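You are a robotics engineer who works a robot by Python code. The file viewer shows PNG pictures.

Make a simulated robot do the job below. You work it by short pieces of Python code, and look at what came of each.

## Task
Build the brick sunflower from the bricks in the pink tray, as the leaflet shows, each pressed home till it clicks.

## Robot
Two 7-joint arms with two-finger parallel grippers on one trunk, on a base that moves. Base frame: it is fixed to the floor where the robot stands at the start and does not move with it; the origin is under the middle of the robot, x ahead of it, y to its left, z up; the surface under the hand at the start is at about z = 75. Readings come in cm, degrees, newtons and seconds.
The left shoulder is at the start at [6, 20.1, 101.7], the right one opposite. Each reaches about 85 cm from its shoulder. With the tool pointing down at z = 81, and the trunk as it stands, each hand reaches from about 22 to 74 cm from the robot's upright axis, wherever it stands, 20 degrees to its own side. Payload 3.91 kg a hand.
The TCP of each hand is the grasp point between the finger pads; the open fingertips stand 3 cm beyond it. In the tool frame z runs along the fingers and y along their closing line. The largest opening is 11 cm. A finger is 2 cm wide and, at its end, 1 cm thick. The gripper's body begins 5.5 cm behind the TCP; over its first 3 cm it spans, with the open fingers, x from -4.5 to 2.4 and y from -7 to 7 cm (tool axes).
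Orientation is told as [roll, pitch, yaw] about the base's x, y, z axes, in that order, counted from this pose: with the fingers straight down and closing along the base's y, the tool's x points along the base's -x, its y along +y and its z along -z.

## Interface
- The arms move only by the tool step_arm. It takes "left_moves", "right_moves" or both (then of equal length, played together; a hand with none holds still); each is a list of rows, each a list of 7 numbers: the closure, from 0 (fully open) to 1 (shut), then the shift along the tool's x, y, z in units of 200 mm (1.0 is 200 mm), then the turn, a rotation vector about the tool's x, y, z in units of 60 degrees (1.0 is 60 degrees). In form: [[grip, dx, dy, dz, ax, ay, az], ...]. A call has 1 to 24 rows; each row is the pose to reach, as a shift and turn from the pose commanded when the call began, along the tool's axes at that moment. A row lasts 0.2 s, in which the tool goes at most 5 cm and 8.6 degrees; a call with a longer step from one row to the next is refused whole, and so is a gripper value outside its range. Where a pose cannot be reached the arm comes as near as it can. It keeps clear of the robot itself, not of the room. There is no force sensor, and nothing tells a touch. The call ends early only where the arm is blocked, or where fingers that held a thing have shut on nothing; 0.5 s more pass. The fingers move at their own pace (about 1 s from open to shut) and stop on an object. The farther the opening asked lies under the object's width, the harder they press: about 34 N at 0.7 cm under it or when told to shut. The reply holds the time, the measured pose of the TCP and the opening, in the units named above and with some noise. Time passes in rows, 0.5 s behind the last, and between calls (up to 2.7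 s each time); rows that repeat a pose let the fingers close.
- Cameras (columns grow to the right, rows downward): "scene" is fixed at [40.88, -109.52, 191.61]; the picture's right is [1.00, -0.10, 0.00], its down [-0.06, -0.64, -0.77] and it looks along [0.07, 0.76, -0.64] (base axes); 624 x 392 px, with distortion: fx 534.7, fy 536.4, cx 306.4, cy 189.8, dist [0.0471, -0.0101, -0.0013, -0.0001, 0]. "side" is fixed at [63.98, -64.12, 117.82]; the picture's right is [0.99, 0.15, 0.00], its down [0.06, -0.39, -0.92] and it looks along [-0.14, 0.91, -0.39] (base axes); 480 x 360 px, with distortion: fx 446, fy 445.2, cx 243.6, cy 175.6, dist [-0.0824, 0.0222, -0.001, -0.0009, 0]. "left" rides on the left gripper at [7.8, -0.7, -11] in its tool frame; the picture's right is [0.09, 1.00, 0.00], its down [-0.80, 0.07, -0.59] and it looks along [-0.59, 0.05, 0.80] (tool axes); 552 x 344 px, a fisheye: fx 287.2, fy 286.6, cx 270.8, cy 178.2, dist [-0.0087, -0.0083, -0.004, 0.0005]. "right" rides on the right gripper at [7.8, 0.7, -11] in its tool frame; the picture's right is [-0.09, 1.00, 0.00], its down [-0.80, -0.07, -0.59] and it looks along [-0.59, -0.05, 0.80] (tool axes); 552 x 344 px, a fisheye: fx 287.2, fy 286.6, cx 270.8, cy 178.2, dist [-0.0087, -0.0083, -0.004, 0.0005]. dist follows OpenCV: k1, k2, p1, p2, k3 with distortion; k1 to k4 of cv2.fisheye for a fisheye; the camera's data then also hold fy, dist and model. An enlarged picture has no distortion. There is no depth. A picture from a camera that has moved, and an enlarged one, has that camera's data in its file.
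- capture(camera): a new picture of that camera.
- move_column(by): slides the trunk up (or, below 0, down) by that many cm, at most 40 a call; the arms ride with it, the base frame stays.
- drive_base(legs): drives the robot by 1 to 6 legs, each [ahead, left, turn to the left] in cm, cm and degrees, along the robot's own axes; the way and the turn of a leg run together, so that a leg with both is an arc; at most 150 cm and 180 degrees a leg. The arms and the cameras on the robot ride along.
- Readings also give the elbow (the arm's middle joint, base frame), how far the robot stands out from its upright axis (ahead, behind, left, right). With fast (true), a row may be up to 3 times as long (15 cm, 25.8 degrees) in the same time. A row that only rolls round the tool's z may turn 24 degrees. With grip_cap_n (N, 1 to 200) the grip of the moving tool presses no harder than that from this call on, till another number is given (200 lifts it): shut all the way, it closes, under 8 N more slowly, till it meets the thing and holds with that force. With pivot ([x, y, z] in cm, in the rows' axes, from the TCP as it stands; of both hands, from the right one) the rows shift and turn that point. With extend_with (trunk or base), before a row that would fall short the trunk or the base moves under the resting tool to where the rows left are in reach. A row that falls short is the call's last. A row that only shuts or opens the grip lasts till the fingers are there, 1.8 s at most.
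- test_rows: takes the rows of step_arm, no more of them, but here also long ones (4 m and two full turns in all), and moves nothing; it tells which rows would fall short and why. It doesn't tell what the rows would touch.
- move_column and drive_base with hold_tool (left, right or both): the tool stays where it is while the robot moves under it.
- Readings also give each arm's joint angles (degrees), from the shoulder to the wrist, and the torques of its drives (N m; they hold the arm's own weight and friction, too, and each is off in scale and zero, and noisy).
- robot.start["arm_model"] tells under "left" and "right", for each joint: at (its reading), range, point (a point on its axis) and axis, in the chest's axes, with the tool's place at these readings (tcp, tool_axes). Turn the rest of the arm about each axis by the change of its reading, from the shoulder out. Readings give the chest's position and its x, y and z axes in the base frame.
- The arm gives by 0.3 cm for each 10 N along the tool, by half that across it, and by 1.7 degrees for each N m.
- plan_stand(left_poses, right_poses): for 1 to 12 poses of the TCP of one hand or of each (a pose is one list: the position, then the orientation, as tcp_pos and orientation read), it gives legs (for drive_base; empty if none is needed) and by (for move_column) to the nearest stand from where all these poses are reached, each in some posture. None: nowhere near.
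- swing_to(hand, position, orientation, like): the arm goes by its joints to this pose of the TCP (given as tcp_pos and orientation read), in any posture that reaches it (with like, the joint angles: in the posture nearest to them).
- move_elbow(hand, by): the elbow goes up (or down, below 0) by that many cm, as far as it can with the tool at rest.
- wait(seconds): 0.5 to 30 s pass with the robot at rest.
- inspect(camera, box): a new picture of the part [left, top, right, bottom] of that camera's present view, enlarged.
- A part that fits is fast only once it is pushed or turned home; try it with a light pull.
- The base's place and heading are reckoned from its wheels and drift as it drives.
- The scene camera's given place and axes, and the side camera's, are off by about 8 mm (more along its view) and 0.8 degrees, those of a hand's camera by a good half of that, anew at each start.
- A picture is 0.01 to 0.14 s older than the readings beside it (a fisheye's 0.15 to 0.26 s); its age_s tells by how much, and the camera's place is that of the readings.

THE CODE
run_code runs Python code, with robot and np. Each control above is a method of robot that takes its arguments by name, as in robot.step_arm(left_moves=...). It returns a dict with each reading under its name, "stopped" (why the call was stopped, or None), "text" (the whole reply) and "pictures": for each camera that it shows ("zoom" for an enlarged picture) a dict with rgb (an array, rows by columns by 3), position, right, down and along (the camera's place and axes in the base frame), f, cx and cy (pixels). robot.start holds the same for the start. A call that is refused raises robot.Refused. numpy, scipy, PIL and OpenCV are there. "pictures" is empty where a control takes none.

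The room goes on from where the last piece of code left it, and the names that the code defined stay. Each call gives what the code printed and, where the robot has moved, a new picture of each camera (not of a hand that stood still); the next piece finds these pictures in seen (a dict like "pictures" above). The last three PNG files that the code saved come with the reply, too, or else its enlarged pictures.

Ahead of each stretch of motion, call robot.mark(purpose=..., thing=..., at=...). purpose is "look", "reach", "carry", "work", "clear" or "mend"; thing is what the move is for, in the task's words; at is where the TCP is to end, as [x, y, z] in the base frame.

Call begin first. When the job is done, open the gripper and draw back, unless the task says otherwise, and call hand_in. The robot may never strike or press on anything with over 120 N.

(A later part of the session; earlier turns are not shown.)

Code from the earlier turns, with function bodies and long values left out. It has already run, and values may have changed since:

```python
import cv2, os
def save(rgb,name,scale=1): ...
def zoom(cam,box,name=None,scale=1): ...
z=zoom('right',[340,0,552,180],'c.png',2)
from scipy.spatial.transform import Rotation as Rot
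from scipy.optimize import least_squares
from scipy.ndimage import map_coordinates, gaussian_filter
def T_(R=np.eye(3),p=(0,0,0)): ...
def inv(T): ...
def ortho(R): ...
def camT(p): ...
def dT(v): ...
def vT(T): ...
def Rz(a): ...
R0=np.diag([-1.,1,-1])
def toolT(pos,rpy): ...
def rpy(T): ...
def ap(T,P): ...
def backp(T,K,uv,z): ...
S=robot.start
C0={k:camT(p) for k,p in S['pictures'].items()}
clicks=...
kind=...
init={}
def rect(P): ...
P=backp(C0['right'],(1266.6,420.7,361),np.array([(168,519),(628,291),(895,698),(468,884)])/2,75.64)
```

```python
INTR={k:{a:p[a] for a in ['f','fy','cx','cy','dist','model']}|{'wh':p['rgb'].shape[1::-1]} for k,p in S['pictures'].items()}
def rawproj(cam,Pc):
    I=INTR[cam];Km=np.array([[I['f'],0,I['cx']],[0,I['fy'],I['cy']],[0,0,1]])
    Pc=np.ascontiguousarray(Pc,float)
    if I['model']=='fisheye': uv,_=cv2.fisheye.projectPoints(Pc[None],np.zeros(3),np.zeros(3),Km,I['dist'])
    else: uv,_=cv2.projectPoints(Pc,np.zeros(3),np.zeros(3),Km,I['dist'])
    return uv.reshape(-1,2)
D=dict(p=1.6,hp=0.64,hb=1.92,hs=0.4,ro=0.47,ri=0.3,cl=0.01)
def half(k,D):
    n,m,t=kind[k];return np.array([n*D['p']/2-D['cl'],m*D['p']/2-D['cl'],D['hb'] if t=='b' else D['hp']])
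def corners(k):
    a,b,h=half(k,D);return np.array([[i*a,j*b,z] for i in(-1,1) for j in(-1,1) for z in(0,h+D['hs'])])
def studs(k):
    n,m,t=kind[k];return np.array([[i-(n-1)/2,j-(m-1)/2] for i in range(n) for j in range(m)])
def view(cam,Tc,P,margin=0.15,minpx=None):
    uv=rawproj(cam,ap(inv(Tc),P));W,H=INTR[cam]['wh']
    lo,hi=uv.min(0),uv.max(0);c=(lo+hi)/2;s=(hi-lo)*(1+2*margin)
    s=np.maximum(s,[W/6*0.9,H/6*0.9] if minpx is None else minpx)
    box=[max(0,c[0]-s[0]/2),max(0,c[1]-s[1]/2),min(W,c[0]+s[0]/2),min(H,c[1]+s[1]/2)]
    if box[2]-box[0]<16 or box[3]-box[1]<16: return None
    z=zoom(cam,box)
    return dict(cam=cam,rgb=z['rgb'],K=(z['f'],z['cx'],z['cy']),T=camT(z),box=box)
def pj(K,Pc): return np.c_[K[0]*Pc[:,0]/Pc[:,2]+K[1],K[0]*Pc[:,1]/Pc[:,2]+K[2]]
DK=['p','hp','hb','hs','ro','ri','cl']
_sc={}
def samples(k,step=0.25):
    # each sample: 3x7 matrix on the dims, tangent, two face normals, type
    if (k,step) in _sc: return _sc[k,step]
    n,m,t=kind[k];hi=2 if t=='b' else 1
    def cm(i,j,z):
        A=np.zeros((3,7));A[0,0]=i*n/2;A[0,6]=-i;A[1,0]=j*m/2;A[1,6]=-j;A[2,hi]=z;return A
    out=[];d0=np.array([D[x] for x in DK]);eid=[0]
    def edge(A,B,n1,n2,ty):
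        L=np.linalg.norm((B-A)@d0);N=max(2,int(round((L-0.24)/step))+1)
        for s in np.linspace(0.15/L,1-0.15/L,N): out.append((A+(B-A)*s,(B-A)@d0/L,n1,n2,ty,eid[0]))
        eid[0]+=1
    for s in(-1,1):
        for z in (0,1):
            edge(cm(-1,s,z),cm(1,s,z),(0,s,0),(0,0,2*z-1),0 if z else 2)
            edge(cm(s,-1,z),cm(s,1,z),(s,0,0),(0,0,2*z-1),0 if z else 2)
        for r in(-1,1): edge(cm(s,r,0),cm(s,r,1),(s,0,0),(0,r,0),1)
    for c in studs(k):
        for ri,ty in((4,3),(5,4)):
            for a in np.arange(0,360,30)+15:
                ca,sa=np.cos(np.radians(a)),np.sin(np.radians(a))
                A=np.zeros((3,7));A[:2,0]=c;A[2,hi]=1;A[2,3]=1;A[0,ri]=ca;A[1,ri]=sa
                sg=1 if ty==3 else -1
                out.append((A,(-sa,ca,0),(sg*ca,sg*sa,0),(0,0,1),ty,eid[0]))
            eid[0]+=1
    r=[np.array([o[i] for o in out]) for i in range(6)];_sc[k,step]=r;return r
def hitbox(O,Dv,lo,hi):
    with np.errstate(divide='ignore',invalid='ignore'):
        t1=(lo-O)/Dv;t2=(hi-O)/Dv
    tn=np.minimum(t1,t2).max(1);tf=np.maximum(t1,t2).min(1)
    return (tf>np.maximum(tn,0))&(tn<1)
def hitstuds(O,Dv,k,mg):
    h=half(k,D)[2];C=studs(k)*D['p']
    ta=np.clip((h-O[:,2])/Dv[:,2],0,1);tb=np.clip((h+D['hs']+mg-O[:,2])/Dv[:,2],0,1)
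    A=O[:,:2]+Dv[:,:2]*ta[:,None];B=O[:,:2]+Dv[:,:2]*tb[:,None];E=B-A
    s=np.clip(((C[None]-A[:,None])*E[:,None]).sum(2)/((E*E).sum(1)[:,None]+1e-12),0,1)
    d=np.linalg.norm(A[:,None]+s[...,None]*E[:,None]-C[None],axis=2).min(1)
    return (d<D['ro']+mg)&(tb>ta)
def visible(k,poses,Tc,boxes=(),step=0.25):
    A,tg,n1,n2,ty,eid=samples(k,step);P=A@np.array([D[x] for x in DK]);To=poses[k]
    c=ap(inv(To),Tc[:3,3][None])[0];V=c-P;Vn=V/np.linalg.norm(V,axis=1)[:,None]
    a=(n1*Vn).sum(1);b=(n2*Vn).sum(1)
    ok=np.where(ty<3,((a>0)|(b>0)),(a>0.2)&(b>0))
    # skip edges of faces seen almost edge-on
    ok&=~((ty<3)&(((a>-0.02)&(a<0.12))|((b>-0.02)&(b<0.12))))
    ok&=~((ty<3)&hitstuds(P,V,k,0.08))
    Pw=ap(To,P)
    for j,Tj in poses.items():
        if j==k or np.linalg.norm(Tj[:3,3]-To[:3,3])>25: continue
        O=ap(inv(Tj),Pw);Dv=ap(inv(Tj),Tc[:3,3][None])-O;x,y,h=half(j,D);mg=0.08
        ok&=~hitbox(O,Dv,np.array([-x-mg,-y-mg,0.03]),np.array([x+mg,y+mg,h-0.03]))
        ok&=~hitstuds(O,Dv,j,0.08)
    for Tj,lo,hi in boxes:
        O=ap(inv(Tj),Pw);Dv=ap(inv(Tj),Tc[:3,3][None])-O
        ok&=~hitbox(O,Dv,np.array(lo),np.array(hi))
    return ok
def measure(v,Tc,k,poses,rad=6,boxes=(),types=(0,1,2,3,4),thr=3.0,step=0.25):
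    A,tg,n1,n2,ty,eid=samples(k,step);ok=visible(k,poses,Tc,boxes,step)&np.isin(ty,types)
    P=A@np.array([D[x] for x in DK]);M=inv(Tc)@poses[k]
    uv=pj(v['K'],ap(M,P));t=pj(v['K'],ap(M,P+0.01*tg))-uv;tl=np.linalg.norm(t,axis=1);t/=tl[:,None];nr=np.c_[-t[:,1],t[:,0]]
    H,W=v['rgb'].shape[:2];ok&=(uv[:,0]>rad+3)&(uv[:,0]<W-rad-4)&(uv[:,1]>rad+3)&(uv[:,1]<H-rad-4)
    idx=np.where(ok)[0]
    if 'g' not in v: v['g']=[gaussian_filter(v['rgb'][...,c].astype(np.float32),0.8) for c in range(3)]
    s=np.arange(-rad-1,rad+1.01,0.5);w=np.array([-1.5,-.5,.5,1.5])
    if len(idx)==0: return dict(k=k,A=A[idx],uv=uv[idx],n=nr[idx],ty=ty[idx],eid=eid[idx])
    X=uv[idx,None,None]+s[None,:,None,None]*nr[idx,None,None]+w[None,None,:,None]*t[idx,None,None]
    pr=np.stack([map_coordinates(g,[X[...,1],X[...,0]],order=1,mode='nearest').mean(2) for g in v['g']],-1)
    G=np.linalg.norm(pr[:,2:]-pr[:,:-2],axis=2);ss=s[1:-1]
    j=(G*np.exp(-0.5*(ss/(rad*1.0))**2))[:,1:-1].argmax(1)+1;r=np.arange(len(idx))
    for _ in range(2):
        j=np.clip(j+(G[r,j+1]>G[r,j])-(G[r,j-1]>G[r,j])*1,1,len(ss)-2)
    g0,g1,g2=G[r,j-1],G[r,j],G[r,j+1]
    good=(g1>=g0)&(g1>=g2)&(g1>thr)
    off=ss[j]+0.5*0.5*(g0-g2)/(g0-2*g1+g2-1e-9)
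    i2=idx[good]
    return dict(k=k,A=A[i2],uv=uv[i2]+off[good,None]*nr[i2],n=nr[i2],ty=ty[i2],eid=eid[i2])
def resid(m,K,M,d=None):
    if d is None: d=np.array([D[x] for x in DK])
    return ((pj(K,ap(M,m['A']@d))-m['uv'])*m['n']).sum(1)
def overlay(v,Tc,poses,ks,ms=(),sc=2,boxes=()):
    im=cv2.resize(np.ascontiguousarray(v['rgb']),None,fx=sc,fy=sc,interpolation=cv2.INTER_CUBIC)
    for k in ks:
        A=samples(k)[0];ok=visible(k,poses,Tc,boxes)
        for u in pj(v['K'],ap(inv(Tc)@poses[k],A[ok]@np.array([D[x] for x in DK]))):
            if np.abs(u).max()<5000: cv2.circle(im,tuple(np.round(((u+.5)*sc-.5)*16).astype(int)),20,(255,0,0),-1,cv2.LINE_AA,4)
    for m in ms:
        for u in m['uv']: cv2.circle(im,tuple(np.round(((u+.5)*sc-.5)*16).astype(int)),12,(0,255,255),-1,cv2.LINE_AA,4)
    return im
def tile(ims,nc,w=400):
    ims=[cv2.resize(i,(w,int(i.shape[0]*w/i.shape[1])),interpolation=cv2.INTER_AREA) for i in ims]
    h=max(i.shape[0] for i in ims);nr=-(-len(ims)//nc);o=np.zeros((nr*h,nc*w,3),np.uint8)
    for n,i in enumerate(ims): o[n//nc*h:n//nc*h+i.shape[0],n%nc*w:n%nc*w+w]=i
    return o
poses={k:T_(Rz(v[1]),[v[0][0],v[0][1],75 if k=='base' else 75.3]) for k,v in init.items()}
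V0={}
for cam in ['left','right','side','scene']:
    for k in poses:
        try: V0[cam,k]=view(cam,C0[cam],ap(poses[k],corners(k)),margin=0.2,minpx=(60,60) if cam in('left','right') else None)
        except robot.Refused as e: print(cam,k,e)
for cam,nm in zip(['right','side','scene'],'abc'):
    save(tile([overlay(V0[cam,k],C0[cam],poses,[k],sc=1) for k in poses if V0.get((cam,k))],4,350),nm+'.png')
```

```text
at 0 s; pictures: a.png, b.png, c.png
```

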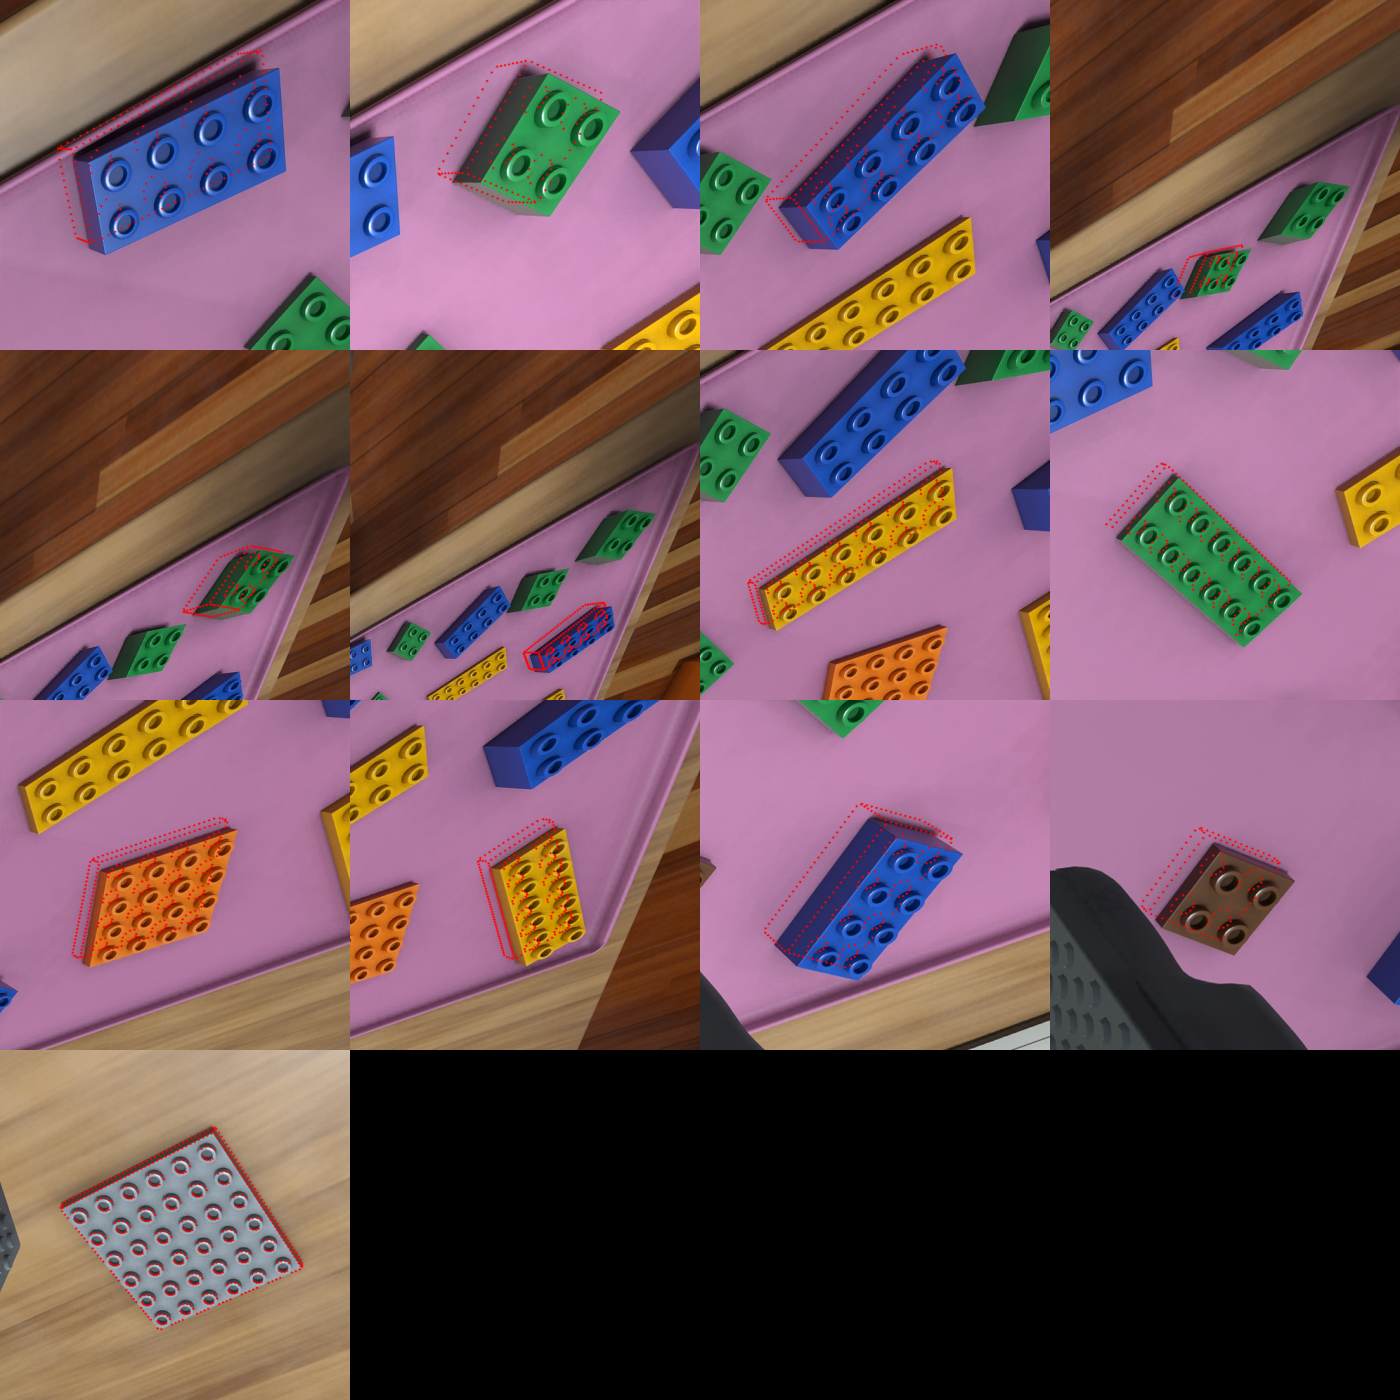

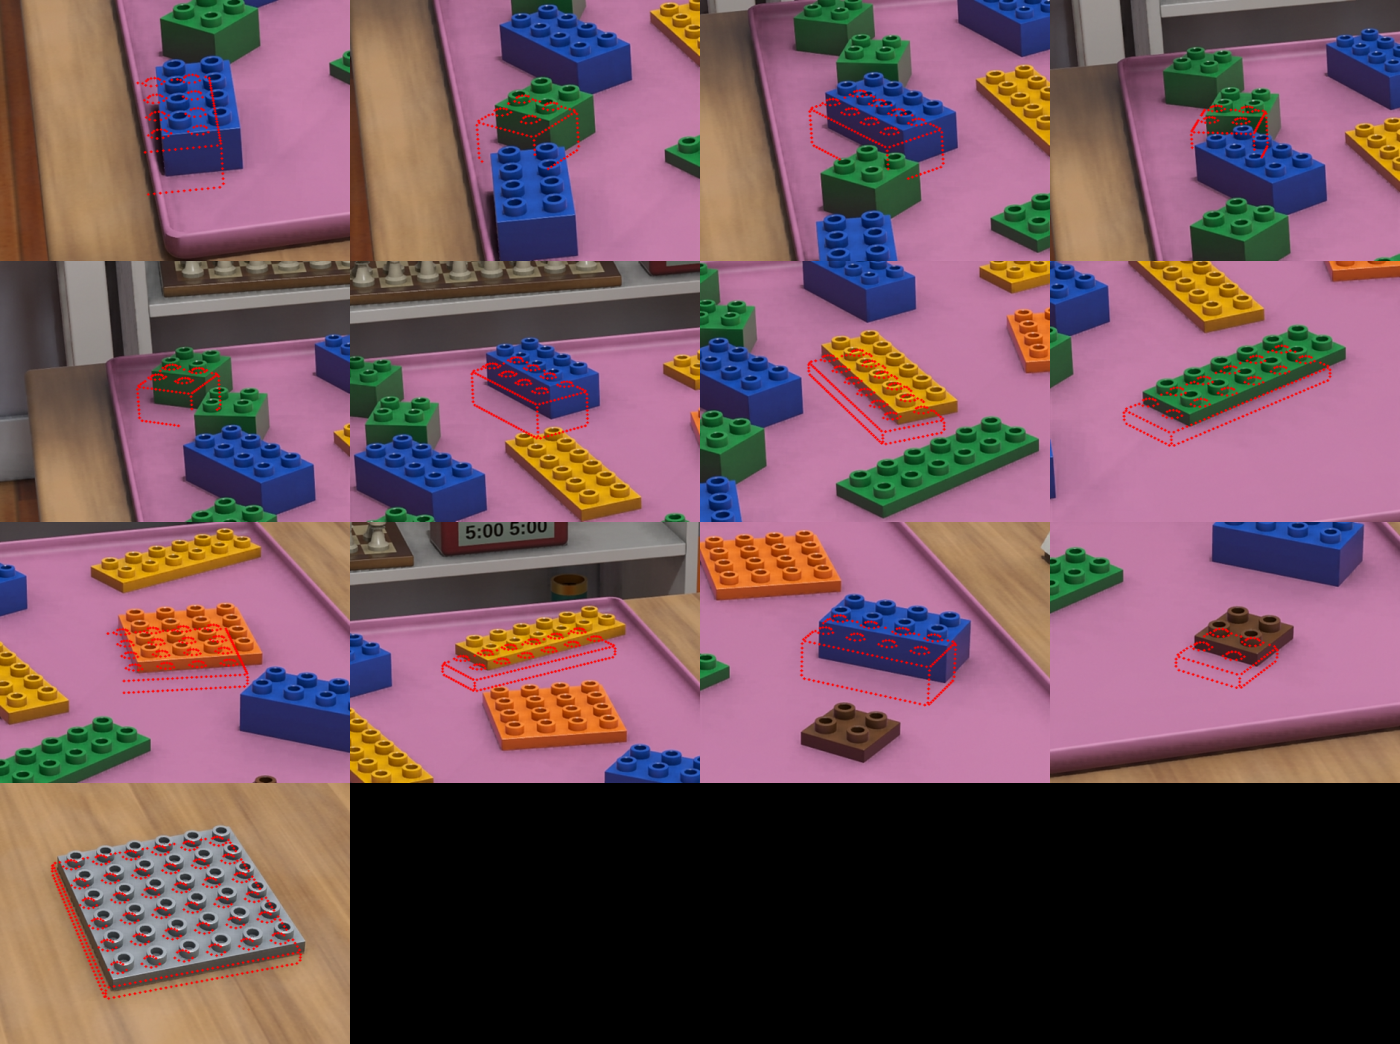

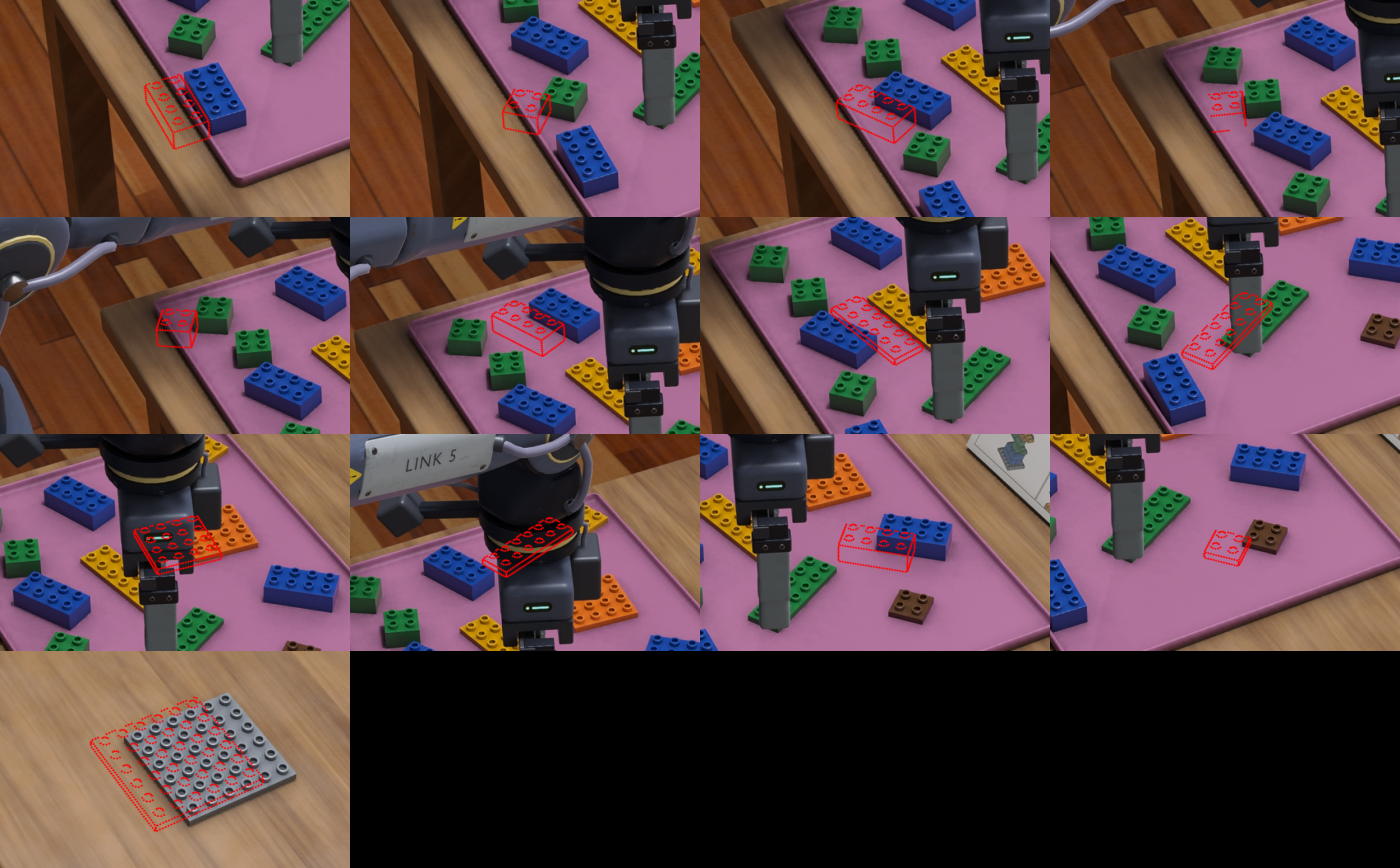

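```python
def dvec(): return np.array([D[x] for x in DK])
def coarse(v,Tc,k,poses,R=60,boxes=(),st=1.5):
    A,tg,n1,n2,ty,eid=samples(k);ok=visible(k,poses,Tc,boxes)
    P=A[ok]@dvec();M=inv(Tc)@poses[k]
    uv=pj(v['K'],ap(M,P));t=pj(v['K'],ap(M,P+0.01*tg[ok]))-uv;ang=np.arctan2(t[:,0],-t[:,1])%np.pi
    im=cv2.GaussianBlur(v['rgb'].astype(np.float32),(0,0),1.5)
    gx=cv2.Sobel(im,cv2.CV_32F,1,0)/8;gy=cv2.Sobel(im,cv2.CV_32F,0,1)/8
    H,W=im.shape[:2];sc=np.zeros((2*R+1,2*R+1));b=np.round(ang/np.pi*12).astype(int)%12
    w=np.where(ty[ok]<3,1,0.4)
    for q in range(12):
        a=q*np.pi/12;G=np.linalg.norm(gx*np.cos(a)+gy*np.sin(a),axis=2)-np.linalg.norm(-gx*np.sin(a)+gy*np.cos(a),axis=2)
        G=np.pad(np.clip(G,-5,10),R)
        for u,ww in zip(np.round(uv[b==q]).astype(int),w[b==q]):
            if 0<=u[0]<W and 0<=u[1]<H: sc+=ww*G[u[1]:u[1]+2*R+1,u[0]:u[0]+2*R+1]
    j=np.unravel_index(sc.argmax(),sc.shape);return np.array([j[1]-R,j[0]-R]),sc.max()/max(w.sum(),1)
def shifted(v,s):
    if 'g' not in v: v['g']=[gaussian_filter(v['rgb'][...,c].astype(np.float32),0.8) for c in range(3)]
    return dict(v,K=(v['K'][0],v['K'][1]+s[0],v['K'][2]+s[1]))
skip={('scene',k) for k in['y1','gp','o','y2']}
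M0={}
for (cam,k),v in V0.items():
    if v is None or (cam,k) in skip: continue
    s,q=coarse(v,C0[cam],k,poses,R=90 if cam=='scene' else 45)
    M0[cam,k]=measure(shifted(v,s),C0[cam],k,poses,rad=6,types=(0,1,2));print(cam,k,s,round(q,1),len(M0[cam,k]['uv']),end=' | ')
names=list(poses);cams=['left','right','side','scene']
def unpack0(x):
    C={c:C0[c]@dT(x[6*i:6*i+6]) for i,c in enumerate(cams)}
    P={k:T_(Rz(x[24+3*i+2]),[x[24+3*i],x[24+3*i+1],x[-9] if k=='base' else x[-8]]) for i,k in enumerate(names)}
    return C,P,x[-7:]
x0=np.r_[np.zeros(24),np.ravel([[init[k][0][0],init[k][0][1],init[k][1]] for k in names]),75,75.3,dvec()]
WT=np.array([1,1,0.5,0.25,0.25]);d00=dvec()
def f0(x):
    C,P,d=unpack0(x)
    r=[resid(m,V0[ck]['K'],inv(C[ck[0]])@P[ck[1]],d)*WT[m['ty']] for ck,m in M0.items()]
    r=np.concatenate(r);r=np.sign(r)*np.sqrt(np.log1p((r/0.7)**2))*0.7
    return np.r_[r,x[:12]/0.45,x[12:24]/0.9,(d-d00)/np.array([0.05,.2,.2,.2,.1,.1,.05])]
for it in range(4):
    o=least_squares(f0,x0,max_nfev=15);x0=o.x;C1,poses,d=unpack0(x0);D.update(zip(DK,d))
    print('\n',o.cost,len(o.fun),x0[-9:])
    M0={ck:measure(V0[ck],C1[ck[0]],ck[1],poses,rad=[5,3,3,3][it]) for ck in M0}
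print(x0[:24].reshape(4,6))
for cam,nm in zip(['right','side','left'],'abc'):
    save(tile([overlay(V0[cam,k],C1[cam],poses,[k],sc=2) for k in ['base','b1','gp','br']],2,700),nm+'.png')
```

```text
left b1 [-2  4] 9.5 69 | left g1 [-6  3] 6.6 99 | left b2 [-3  1] 9.6 73 | left g2 [ 1 -1] 10.0 39 | left g3 [-1  3] 10.0 26 | left b3 [0 5] 9.3 99 | left y1 [-3 -1] 9.8 140 | left gp [-3  4] 10.0 136 | left o [-4  3] 9.5 98 | left y2 [-1  2] 10.0 75 | left b4 [-7  2] 9.4 59 | left br [-4  2] 10.0 65 | left base [-17 -11] 9.2 206 | right b1 [24 22] 7.2 141 | right g1 [25 21] 6.6 95 | right b2 [23 14] 9.2 128 | right g2 [13  5] 9.1 49 | right g3 [17  6] 9.5 94 | right b3 [9 6] 8.2 120 | right y1 [17 10] 9.5 141 | right gp [18 17] 9.9 74 | right o [15 16] 9.6 137 | right y2 [20 12] 9.6 137 | right b4 [16 24] 9.3 127 | right br [23 25] 9.0 81 | right base [-1  0] 9.7 206 | side b1 [ 28 -23] 9.2 64 | side g1 [ 24 -23] 8.9 67 | side b2 [ 21 -23] 8.9 91 | side g2 [ 19 -23] 8.6 64 | side g3 [ 19 -23] 7.3 66 | side b3 [ 18 -25] 8.6 111 | side y1 [ 18 -25] 9.0 131 | side gp [ 24 -26] 9.1 124 | side o [ 18 -28] 8.1 89 | side y2 [ 17 -28] 8.6 122 | side b4 [ 22 -28] 8.6 117 | side br [ 24 -29] 8.8 70 | side base [  7 -12] 8.9 195 | scene b1 [ 69 -22] 8.6 129 | scene g1 [ 66 -21] 8.9 93 | scene b2 [ 66 -22] 9.1 120 | scene g2 [ 65 -22] 9.2 45 | scene g3 [ 66 -22] 8.8 90 | scene b3 [ 65 -22] 8.5 120 | scene b4 [ 68 -18] 9.1 123 | scene br [ 68 -18] 9.1 79 | scene base [59 -9] 9.4 192 | 
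 737.4015755089414 5047 [75.021 75.438  1.599  0.618  1.896  0.4    0.47   0.3    0.026]

 434.8721195594097 9748 [75.173 75.577  1.6    0.62   1.894  0.432  0.46   0.282  0.029]

 301.0144245422168 9709 [75.176 75.579  1.601  0.622  1.894  0.426  0.459  0.286  0.029]

 299.87627929210015 9697 [75.176 75.578  1.601  0.622  1.894  0.425  0.459  0.286  0.029]
[[ 0.075  0.106  0.101 -0.529  0.151 -0.092]
 [-0.113 -0.035  0.146 -0.282 -0.099 -0.225]
 [ 0.215 -0.434 -0.349 -0.609 -0.185  0.488]
 [-0.929 -0.219  0.054 -0.277 -0.593 -0.423]]
at 0 s; pictures: a.png, b.png, c.png
```

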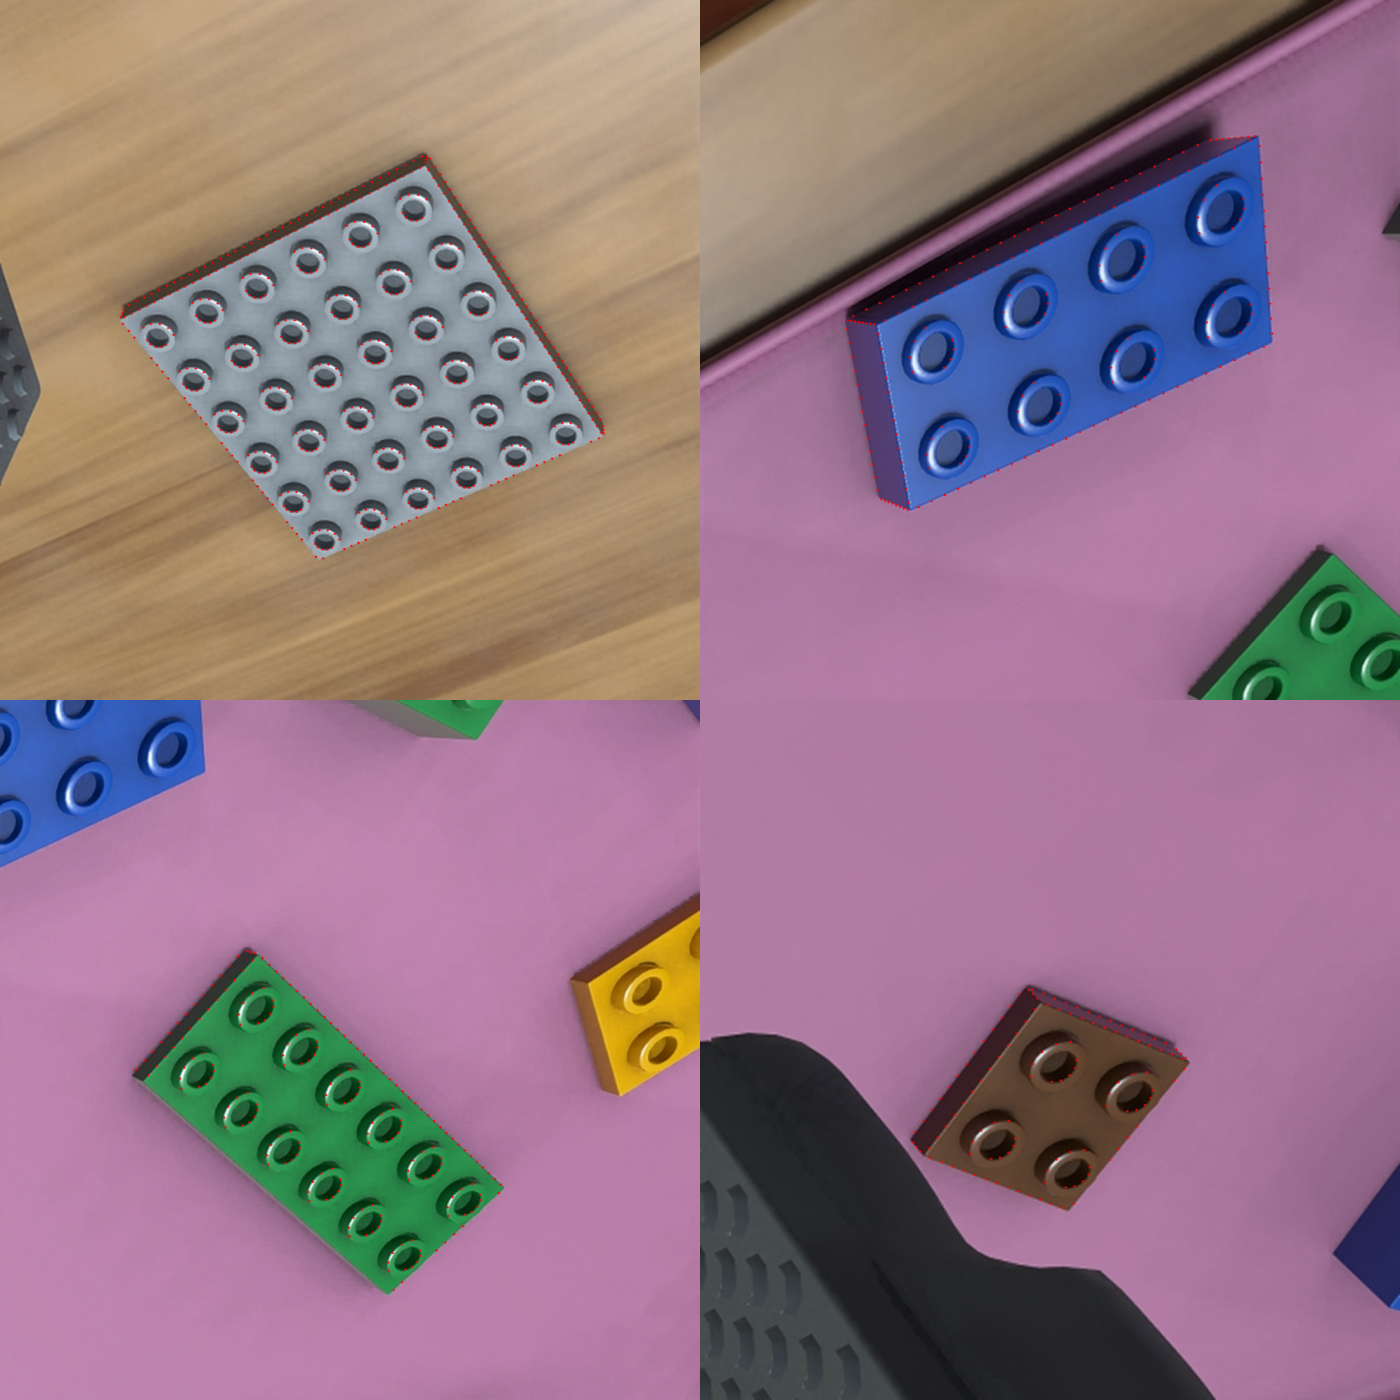

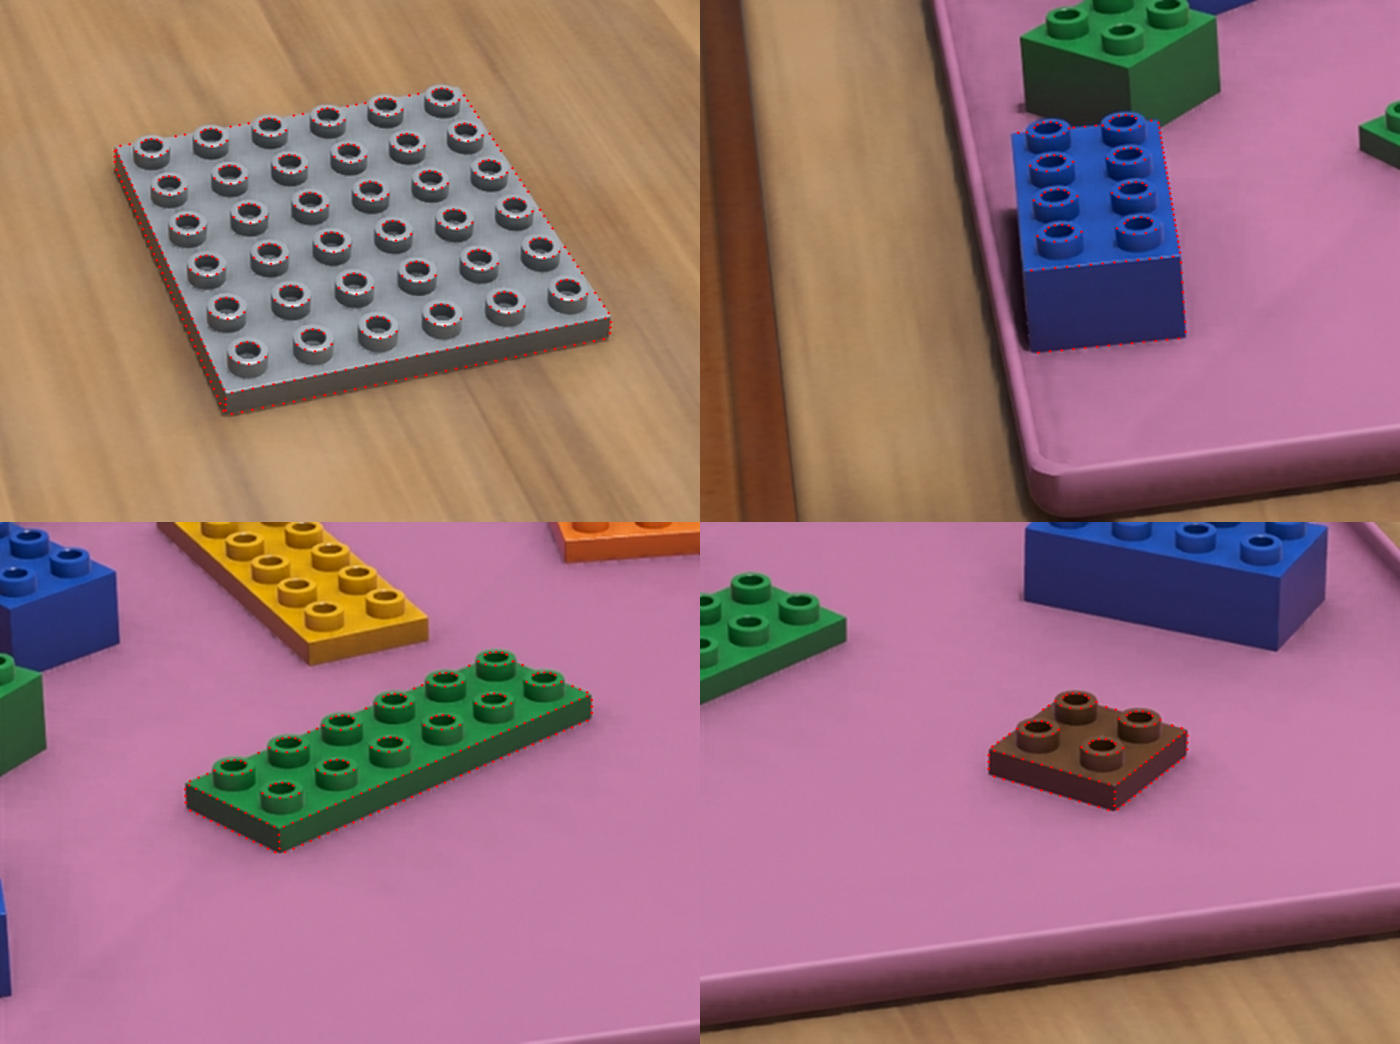

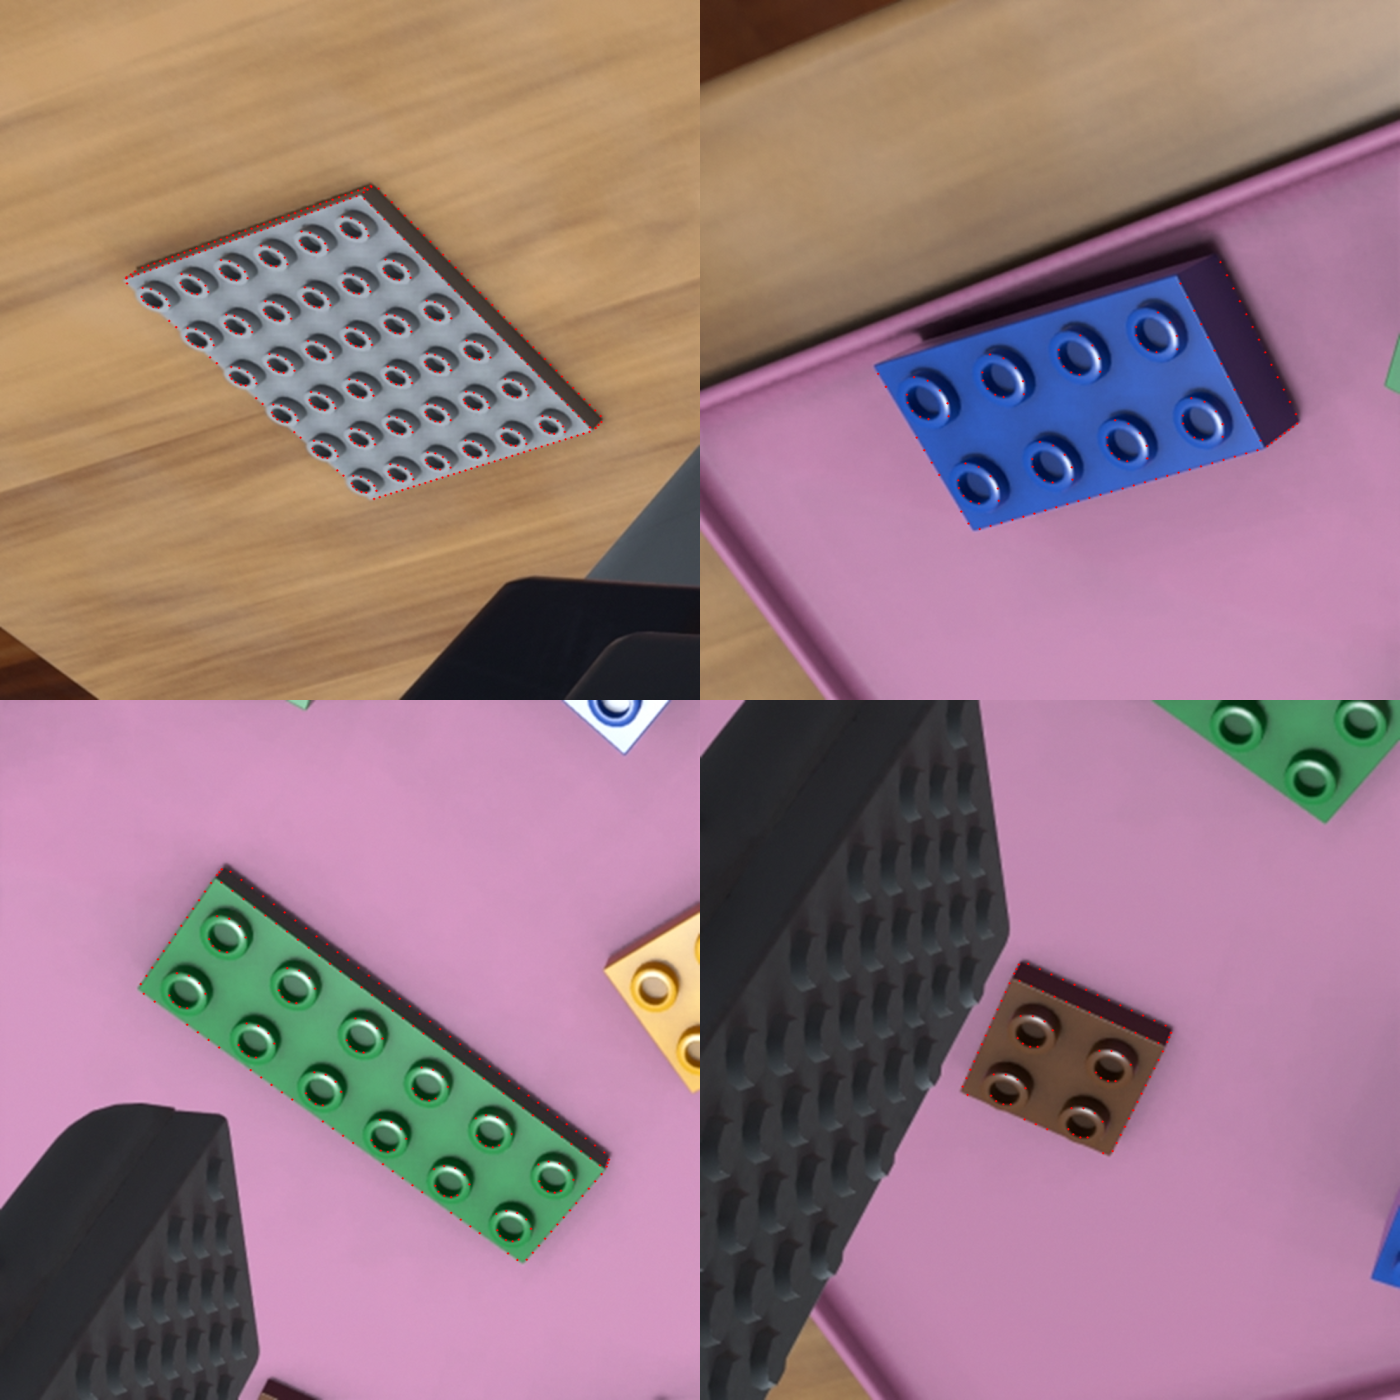

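```python
def yaw(T): return np.degrees(np.arctan2(T[1,0],T[0,0]))
for k,T in poses.items(): print(k,T[:3,3],round(yaw(T),2))
def topmap(cam,Tc,rgb,z,xr,yr,ppc=18):
    xs=np.arange(xr[1],xr[0],-1/ppc);ys=np.arange(yr[1],yr[0],-1/ppc)
    X,Y=np.meshgrid(xs,ys,indexing='ij');P=np.c_[X.ravel(),Y.ravel(),np.full(X.size,z)]
    uv=rawproj(cam,ap(inv(Tc),P)).astype(np.float32).reshape(*X.shape,2)
    return cv2.remap(rgb,uv[...,0],uv[...,1],cv2.INTER_CUBIC)
xr,yr=(20,85),(-20,60);ppc=16
im=topmap('left',C1['left'],S['pictures']['left']['rgb'],76.2,xr,yr,ppc)
def mp(P): return np.round(np.c_[(yr[1]-P[:,1])*ppc,(xr[1]-P[:,0])*ppc]).astype(np.int32)
for k,T in poses.items():
    a,b,h=half(k,D);cv2.polylines(im,[mp(ap(T,np.array([[a,b,0],[a,-b,0],[-a,-b,0],[-a,b,0]])))],True,(255,0,0),1)
    cv2.putText(im,k,tuple(mp(T[:3,3][None])[0]),0,0.6,(0,0,0),2)
for x in range(20,90,10): cv2.line(im,tuple(mp(np.array([[x,60,0]]))[0]),tuple(mp(np.array([[x,-20,0]]))[0]),(255,255,255),1);cv2.putText(im,str(x),tuple(mp(np.array([[x,60,0]]))[0]),0,0.5,(255,255,0),1)
for y in range(-10,60,10): cv2.line(im,tuple(mp(np.array([[20,y,0]]))[0]),tuple(mp(np.array([[85,y,0]]))[0]),(255,255,255),1);cv2.putText(im,str(y),tuple(mp(np.array([[21,y,0]]))[0]),0,0.5,(255,255,0),1)
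MAP=im.copy();save(im,'a.png')
zs=zoom('side',[115,55,220,135],'b.png',2)
zl=zoom('left',[60,90,240,240],'c.png',2)
```

```text
b1 [39.422 12.328 75.578] 109.3
g1 [37.7   20.35  75.578] 66.26
b2 [36.607 27.769 75.578] -38.49
g2 [34.026 34.052 75.578] 93.18
g3 [30.335 39.41  75.578] 79.89
b3 [39.544 42.102 75.578] -44.66
y1 [43.353 31.109 75.578] -54.71
gp [47.715 21.496 75.578] 52.83
o [52.06  37.118 75.578] 107.26
y2 [50.04  48.297 75.578] 43.38
b4 [59.194 27.536 75.578] -18.36
br [57.895 18.864 75.578] 64.44
base [ 61.923 -10.284  75.176] 113.68
at 0 s; pictures: a.png, b.png, c.png
```

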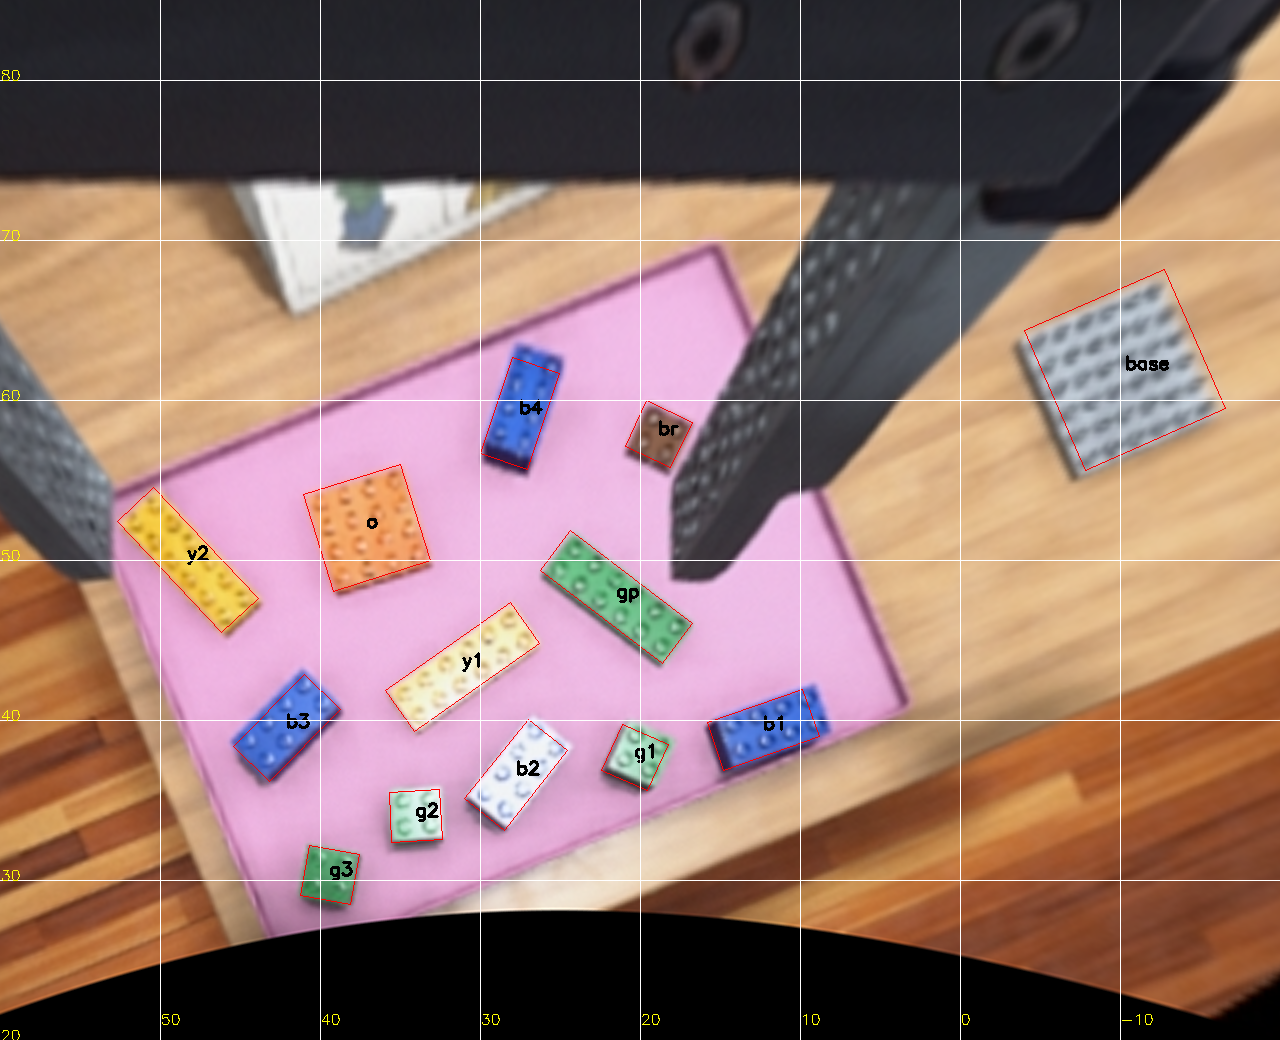

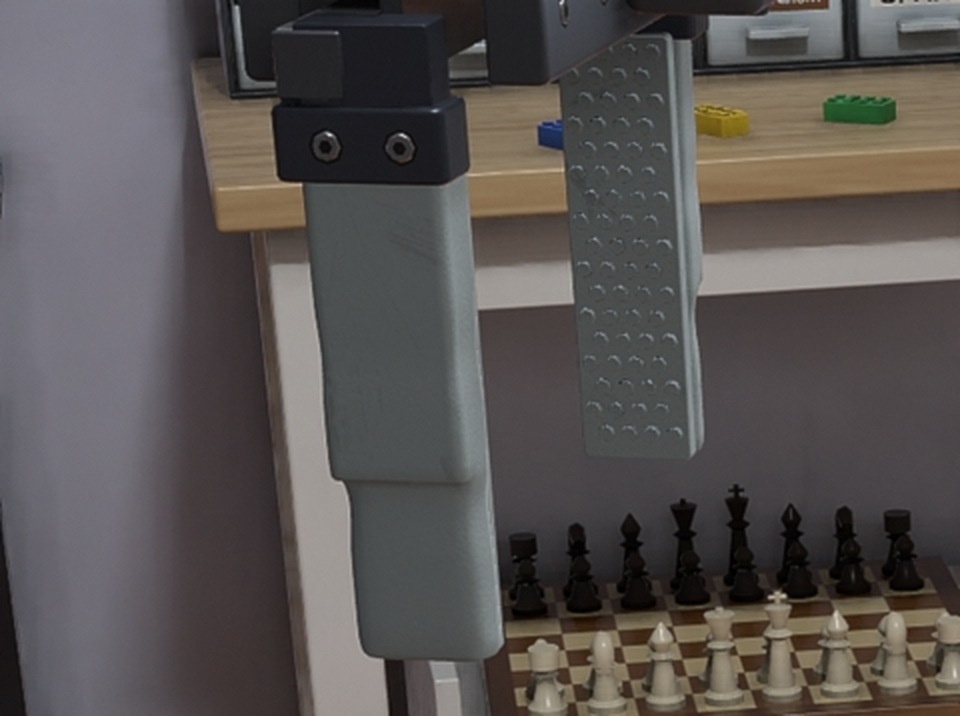

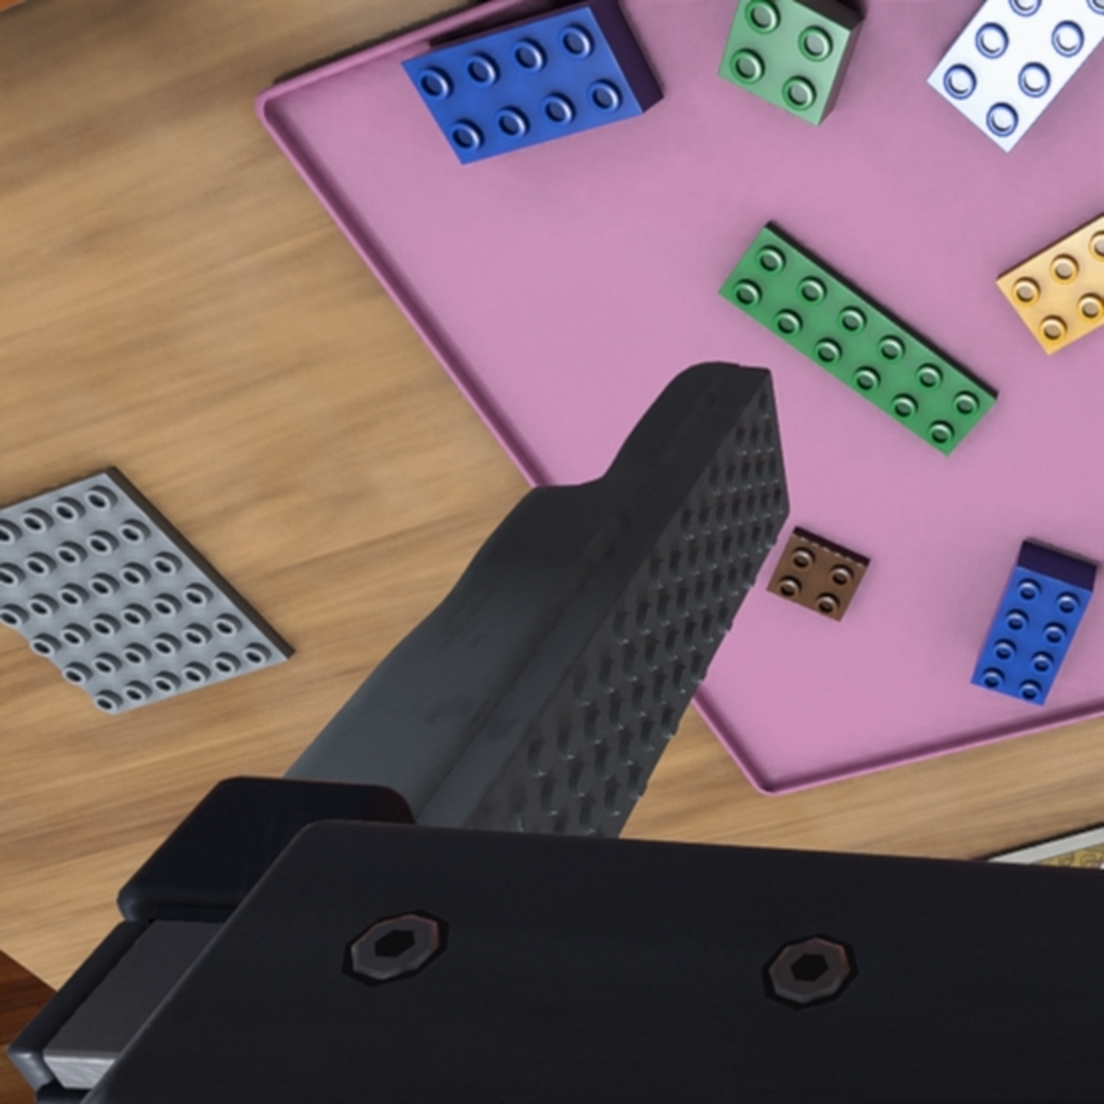

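```python
# nominal camera mounts
def nomX(h):
    s=1 if h=='left' else -1
    R=ortho(np.array([[s*0.087,-0.802,-0.591],[0.996,s*0.070,s*0.051],[0,-0.594,0.805]]))
    return T_(R,[7.8,-s*0.7,-11])
def fingerlines(gap):
    L=[]
    for s in(-1,1):
        y0,y1=s*gap/2,s*(gap/2+1)
        L.append(np.array([[1,y0,0],[1,y0,3],[-1,y0,3],[-1,y0,0]]))
        L.append(np.array([[1,y1,0],[1,y1,3],[-1,y1,3],[-1,y1,0]]))
    return L
def drawl(im,K,M,L,sc=2,col=(255,0,0)):
    for l in L:
        cv2.polylines(im,[np.round(((pj(K,ap(M,l))+.5)*sc-.5)*16).astype(np.int32)],False,col,1,cv2.LINE_AA,4)
    return im
def up(rgb,sc=2): return cv2.resize(np.ascontiguousarray(rgb),None,fx=sc,fy=sc,interpolation=cv2.INTER_CUBIC)
def Kz(z): return (z['f'],z['cx'],z['cy'])
Tr=toolT(S['right_tcp_pos'],S['right_orientation'])
save(drawl(up(zs['rgb']),Kz(zs),inv(C1['side'])@Tr,fingerlines(11)),'a.png')
zl=zoom('left',[120,90,420,240])
save(drawl(up(zl['rgb']),Kz(zl),inv(nomX('left')@dT(x0[:6])),fingerlines(11)),'b.png')
def tri(obs):
    A=np.zeros((3,3));b=np.zeros(3)
    for T,K,uv in obs:
        d=T[:3,:3]@np.array([(uv[0]-K[1])/K[0],(uv[1]-K[2])/K[0],1]);d/=np.linalg.norm(d);Q=np.eye(3)-np.outer(d,d);A+=Q;b+=Q@T[:3,3]
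    return np.linalg.solve(A,b)
KL=(426.8,350.7,432.1);zt=zoom('side',[155,125,335,245]);KS=Kz(zt)
trayc=[]
for ul,us in [((55,514),(97,611)),((388,968),(953,489)),((943,172),(10,186))]:
    p=tri([(C1['left'],KL,np.array(ul)/2),(C1['side'],KS,np.array(us)/2)]);trayc.append(p);print(p)
print(backp(C1['side'],KS,np.array([[620,127]])/2,trayc[0][2]))
print('table edge',backp(C1['left'],KL,np.array([[0,405],[985,0]])/2,75.17))
zr=zoom('scene',[40,150,300,392],'c.png',2)
P=[[61.9,-10.3,79.5,0,0,23.7],[62.5,-11.8,79.5,0,0,113.7],[61.9,-10.3,95,0,0,23.7],[50,48.3,78.7,0,0,43],[30.3,39.4,79,0,0,-10],[39.4,12.3,79,0,0,19],[59.2,27.5,79,0,0,-18]]
print(robot.plan_stand(left_poses=P)['text'])
```

```text
[40.856  3.252 76.145]
[70.025 15.421 76.357]
[24.502 42.587 76.105]
[[54.09  55.043 76.145]]
table edge [[36.518  1.824 75.17 ]
 [19.576 43.087 75.17 ]]
legs: [[7.5, -7.5, 0.0], [0.0, 0.0, -15.0]]
by: 0.0
at 0 s; pictures: scene, side, a.png, b.png, c.png
```

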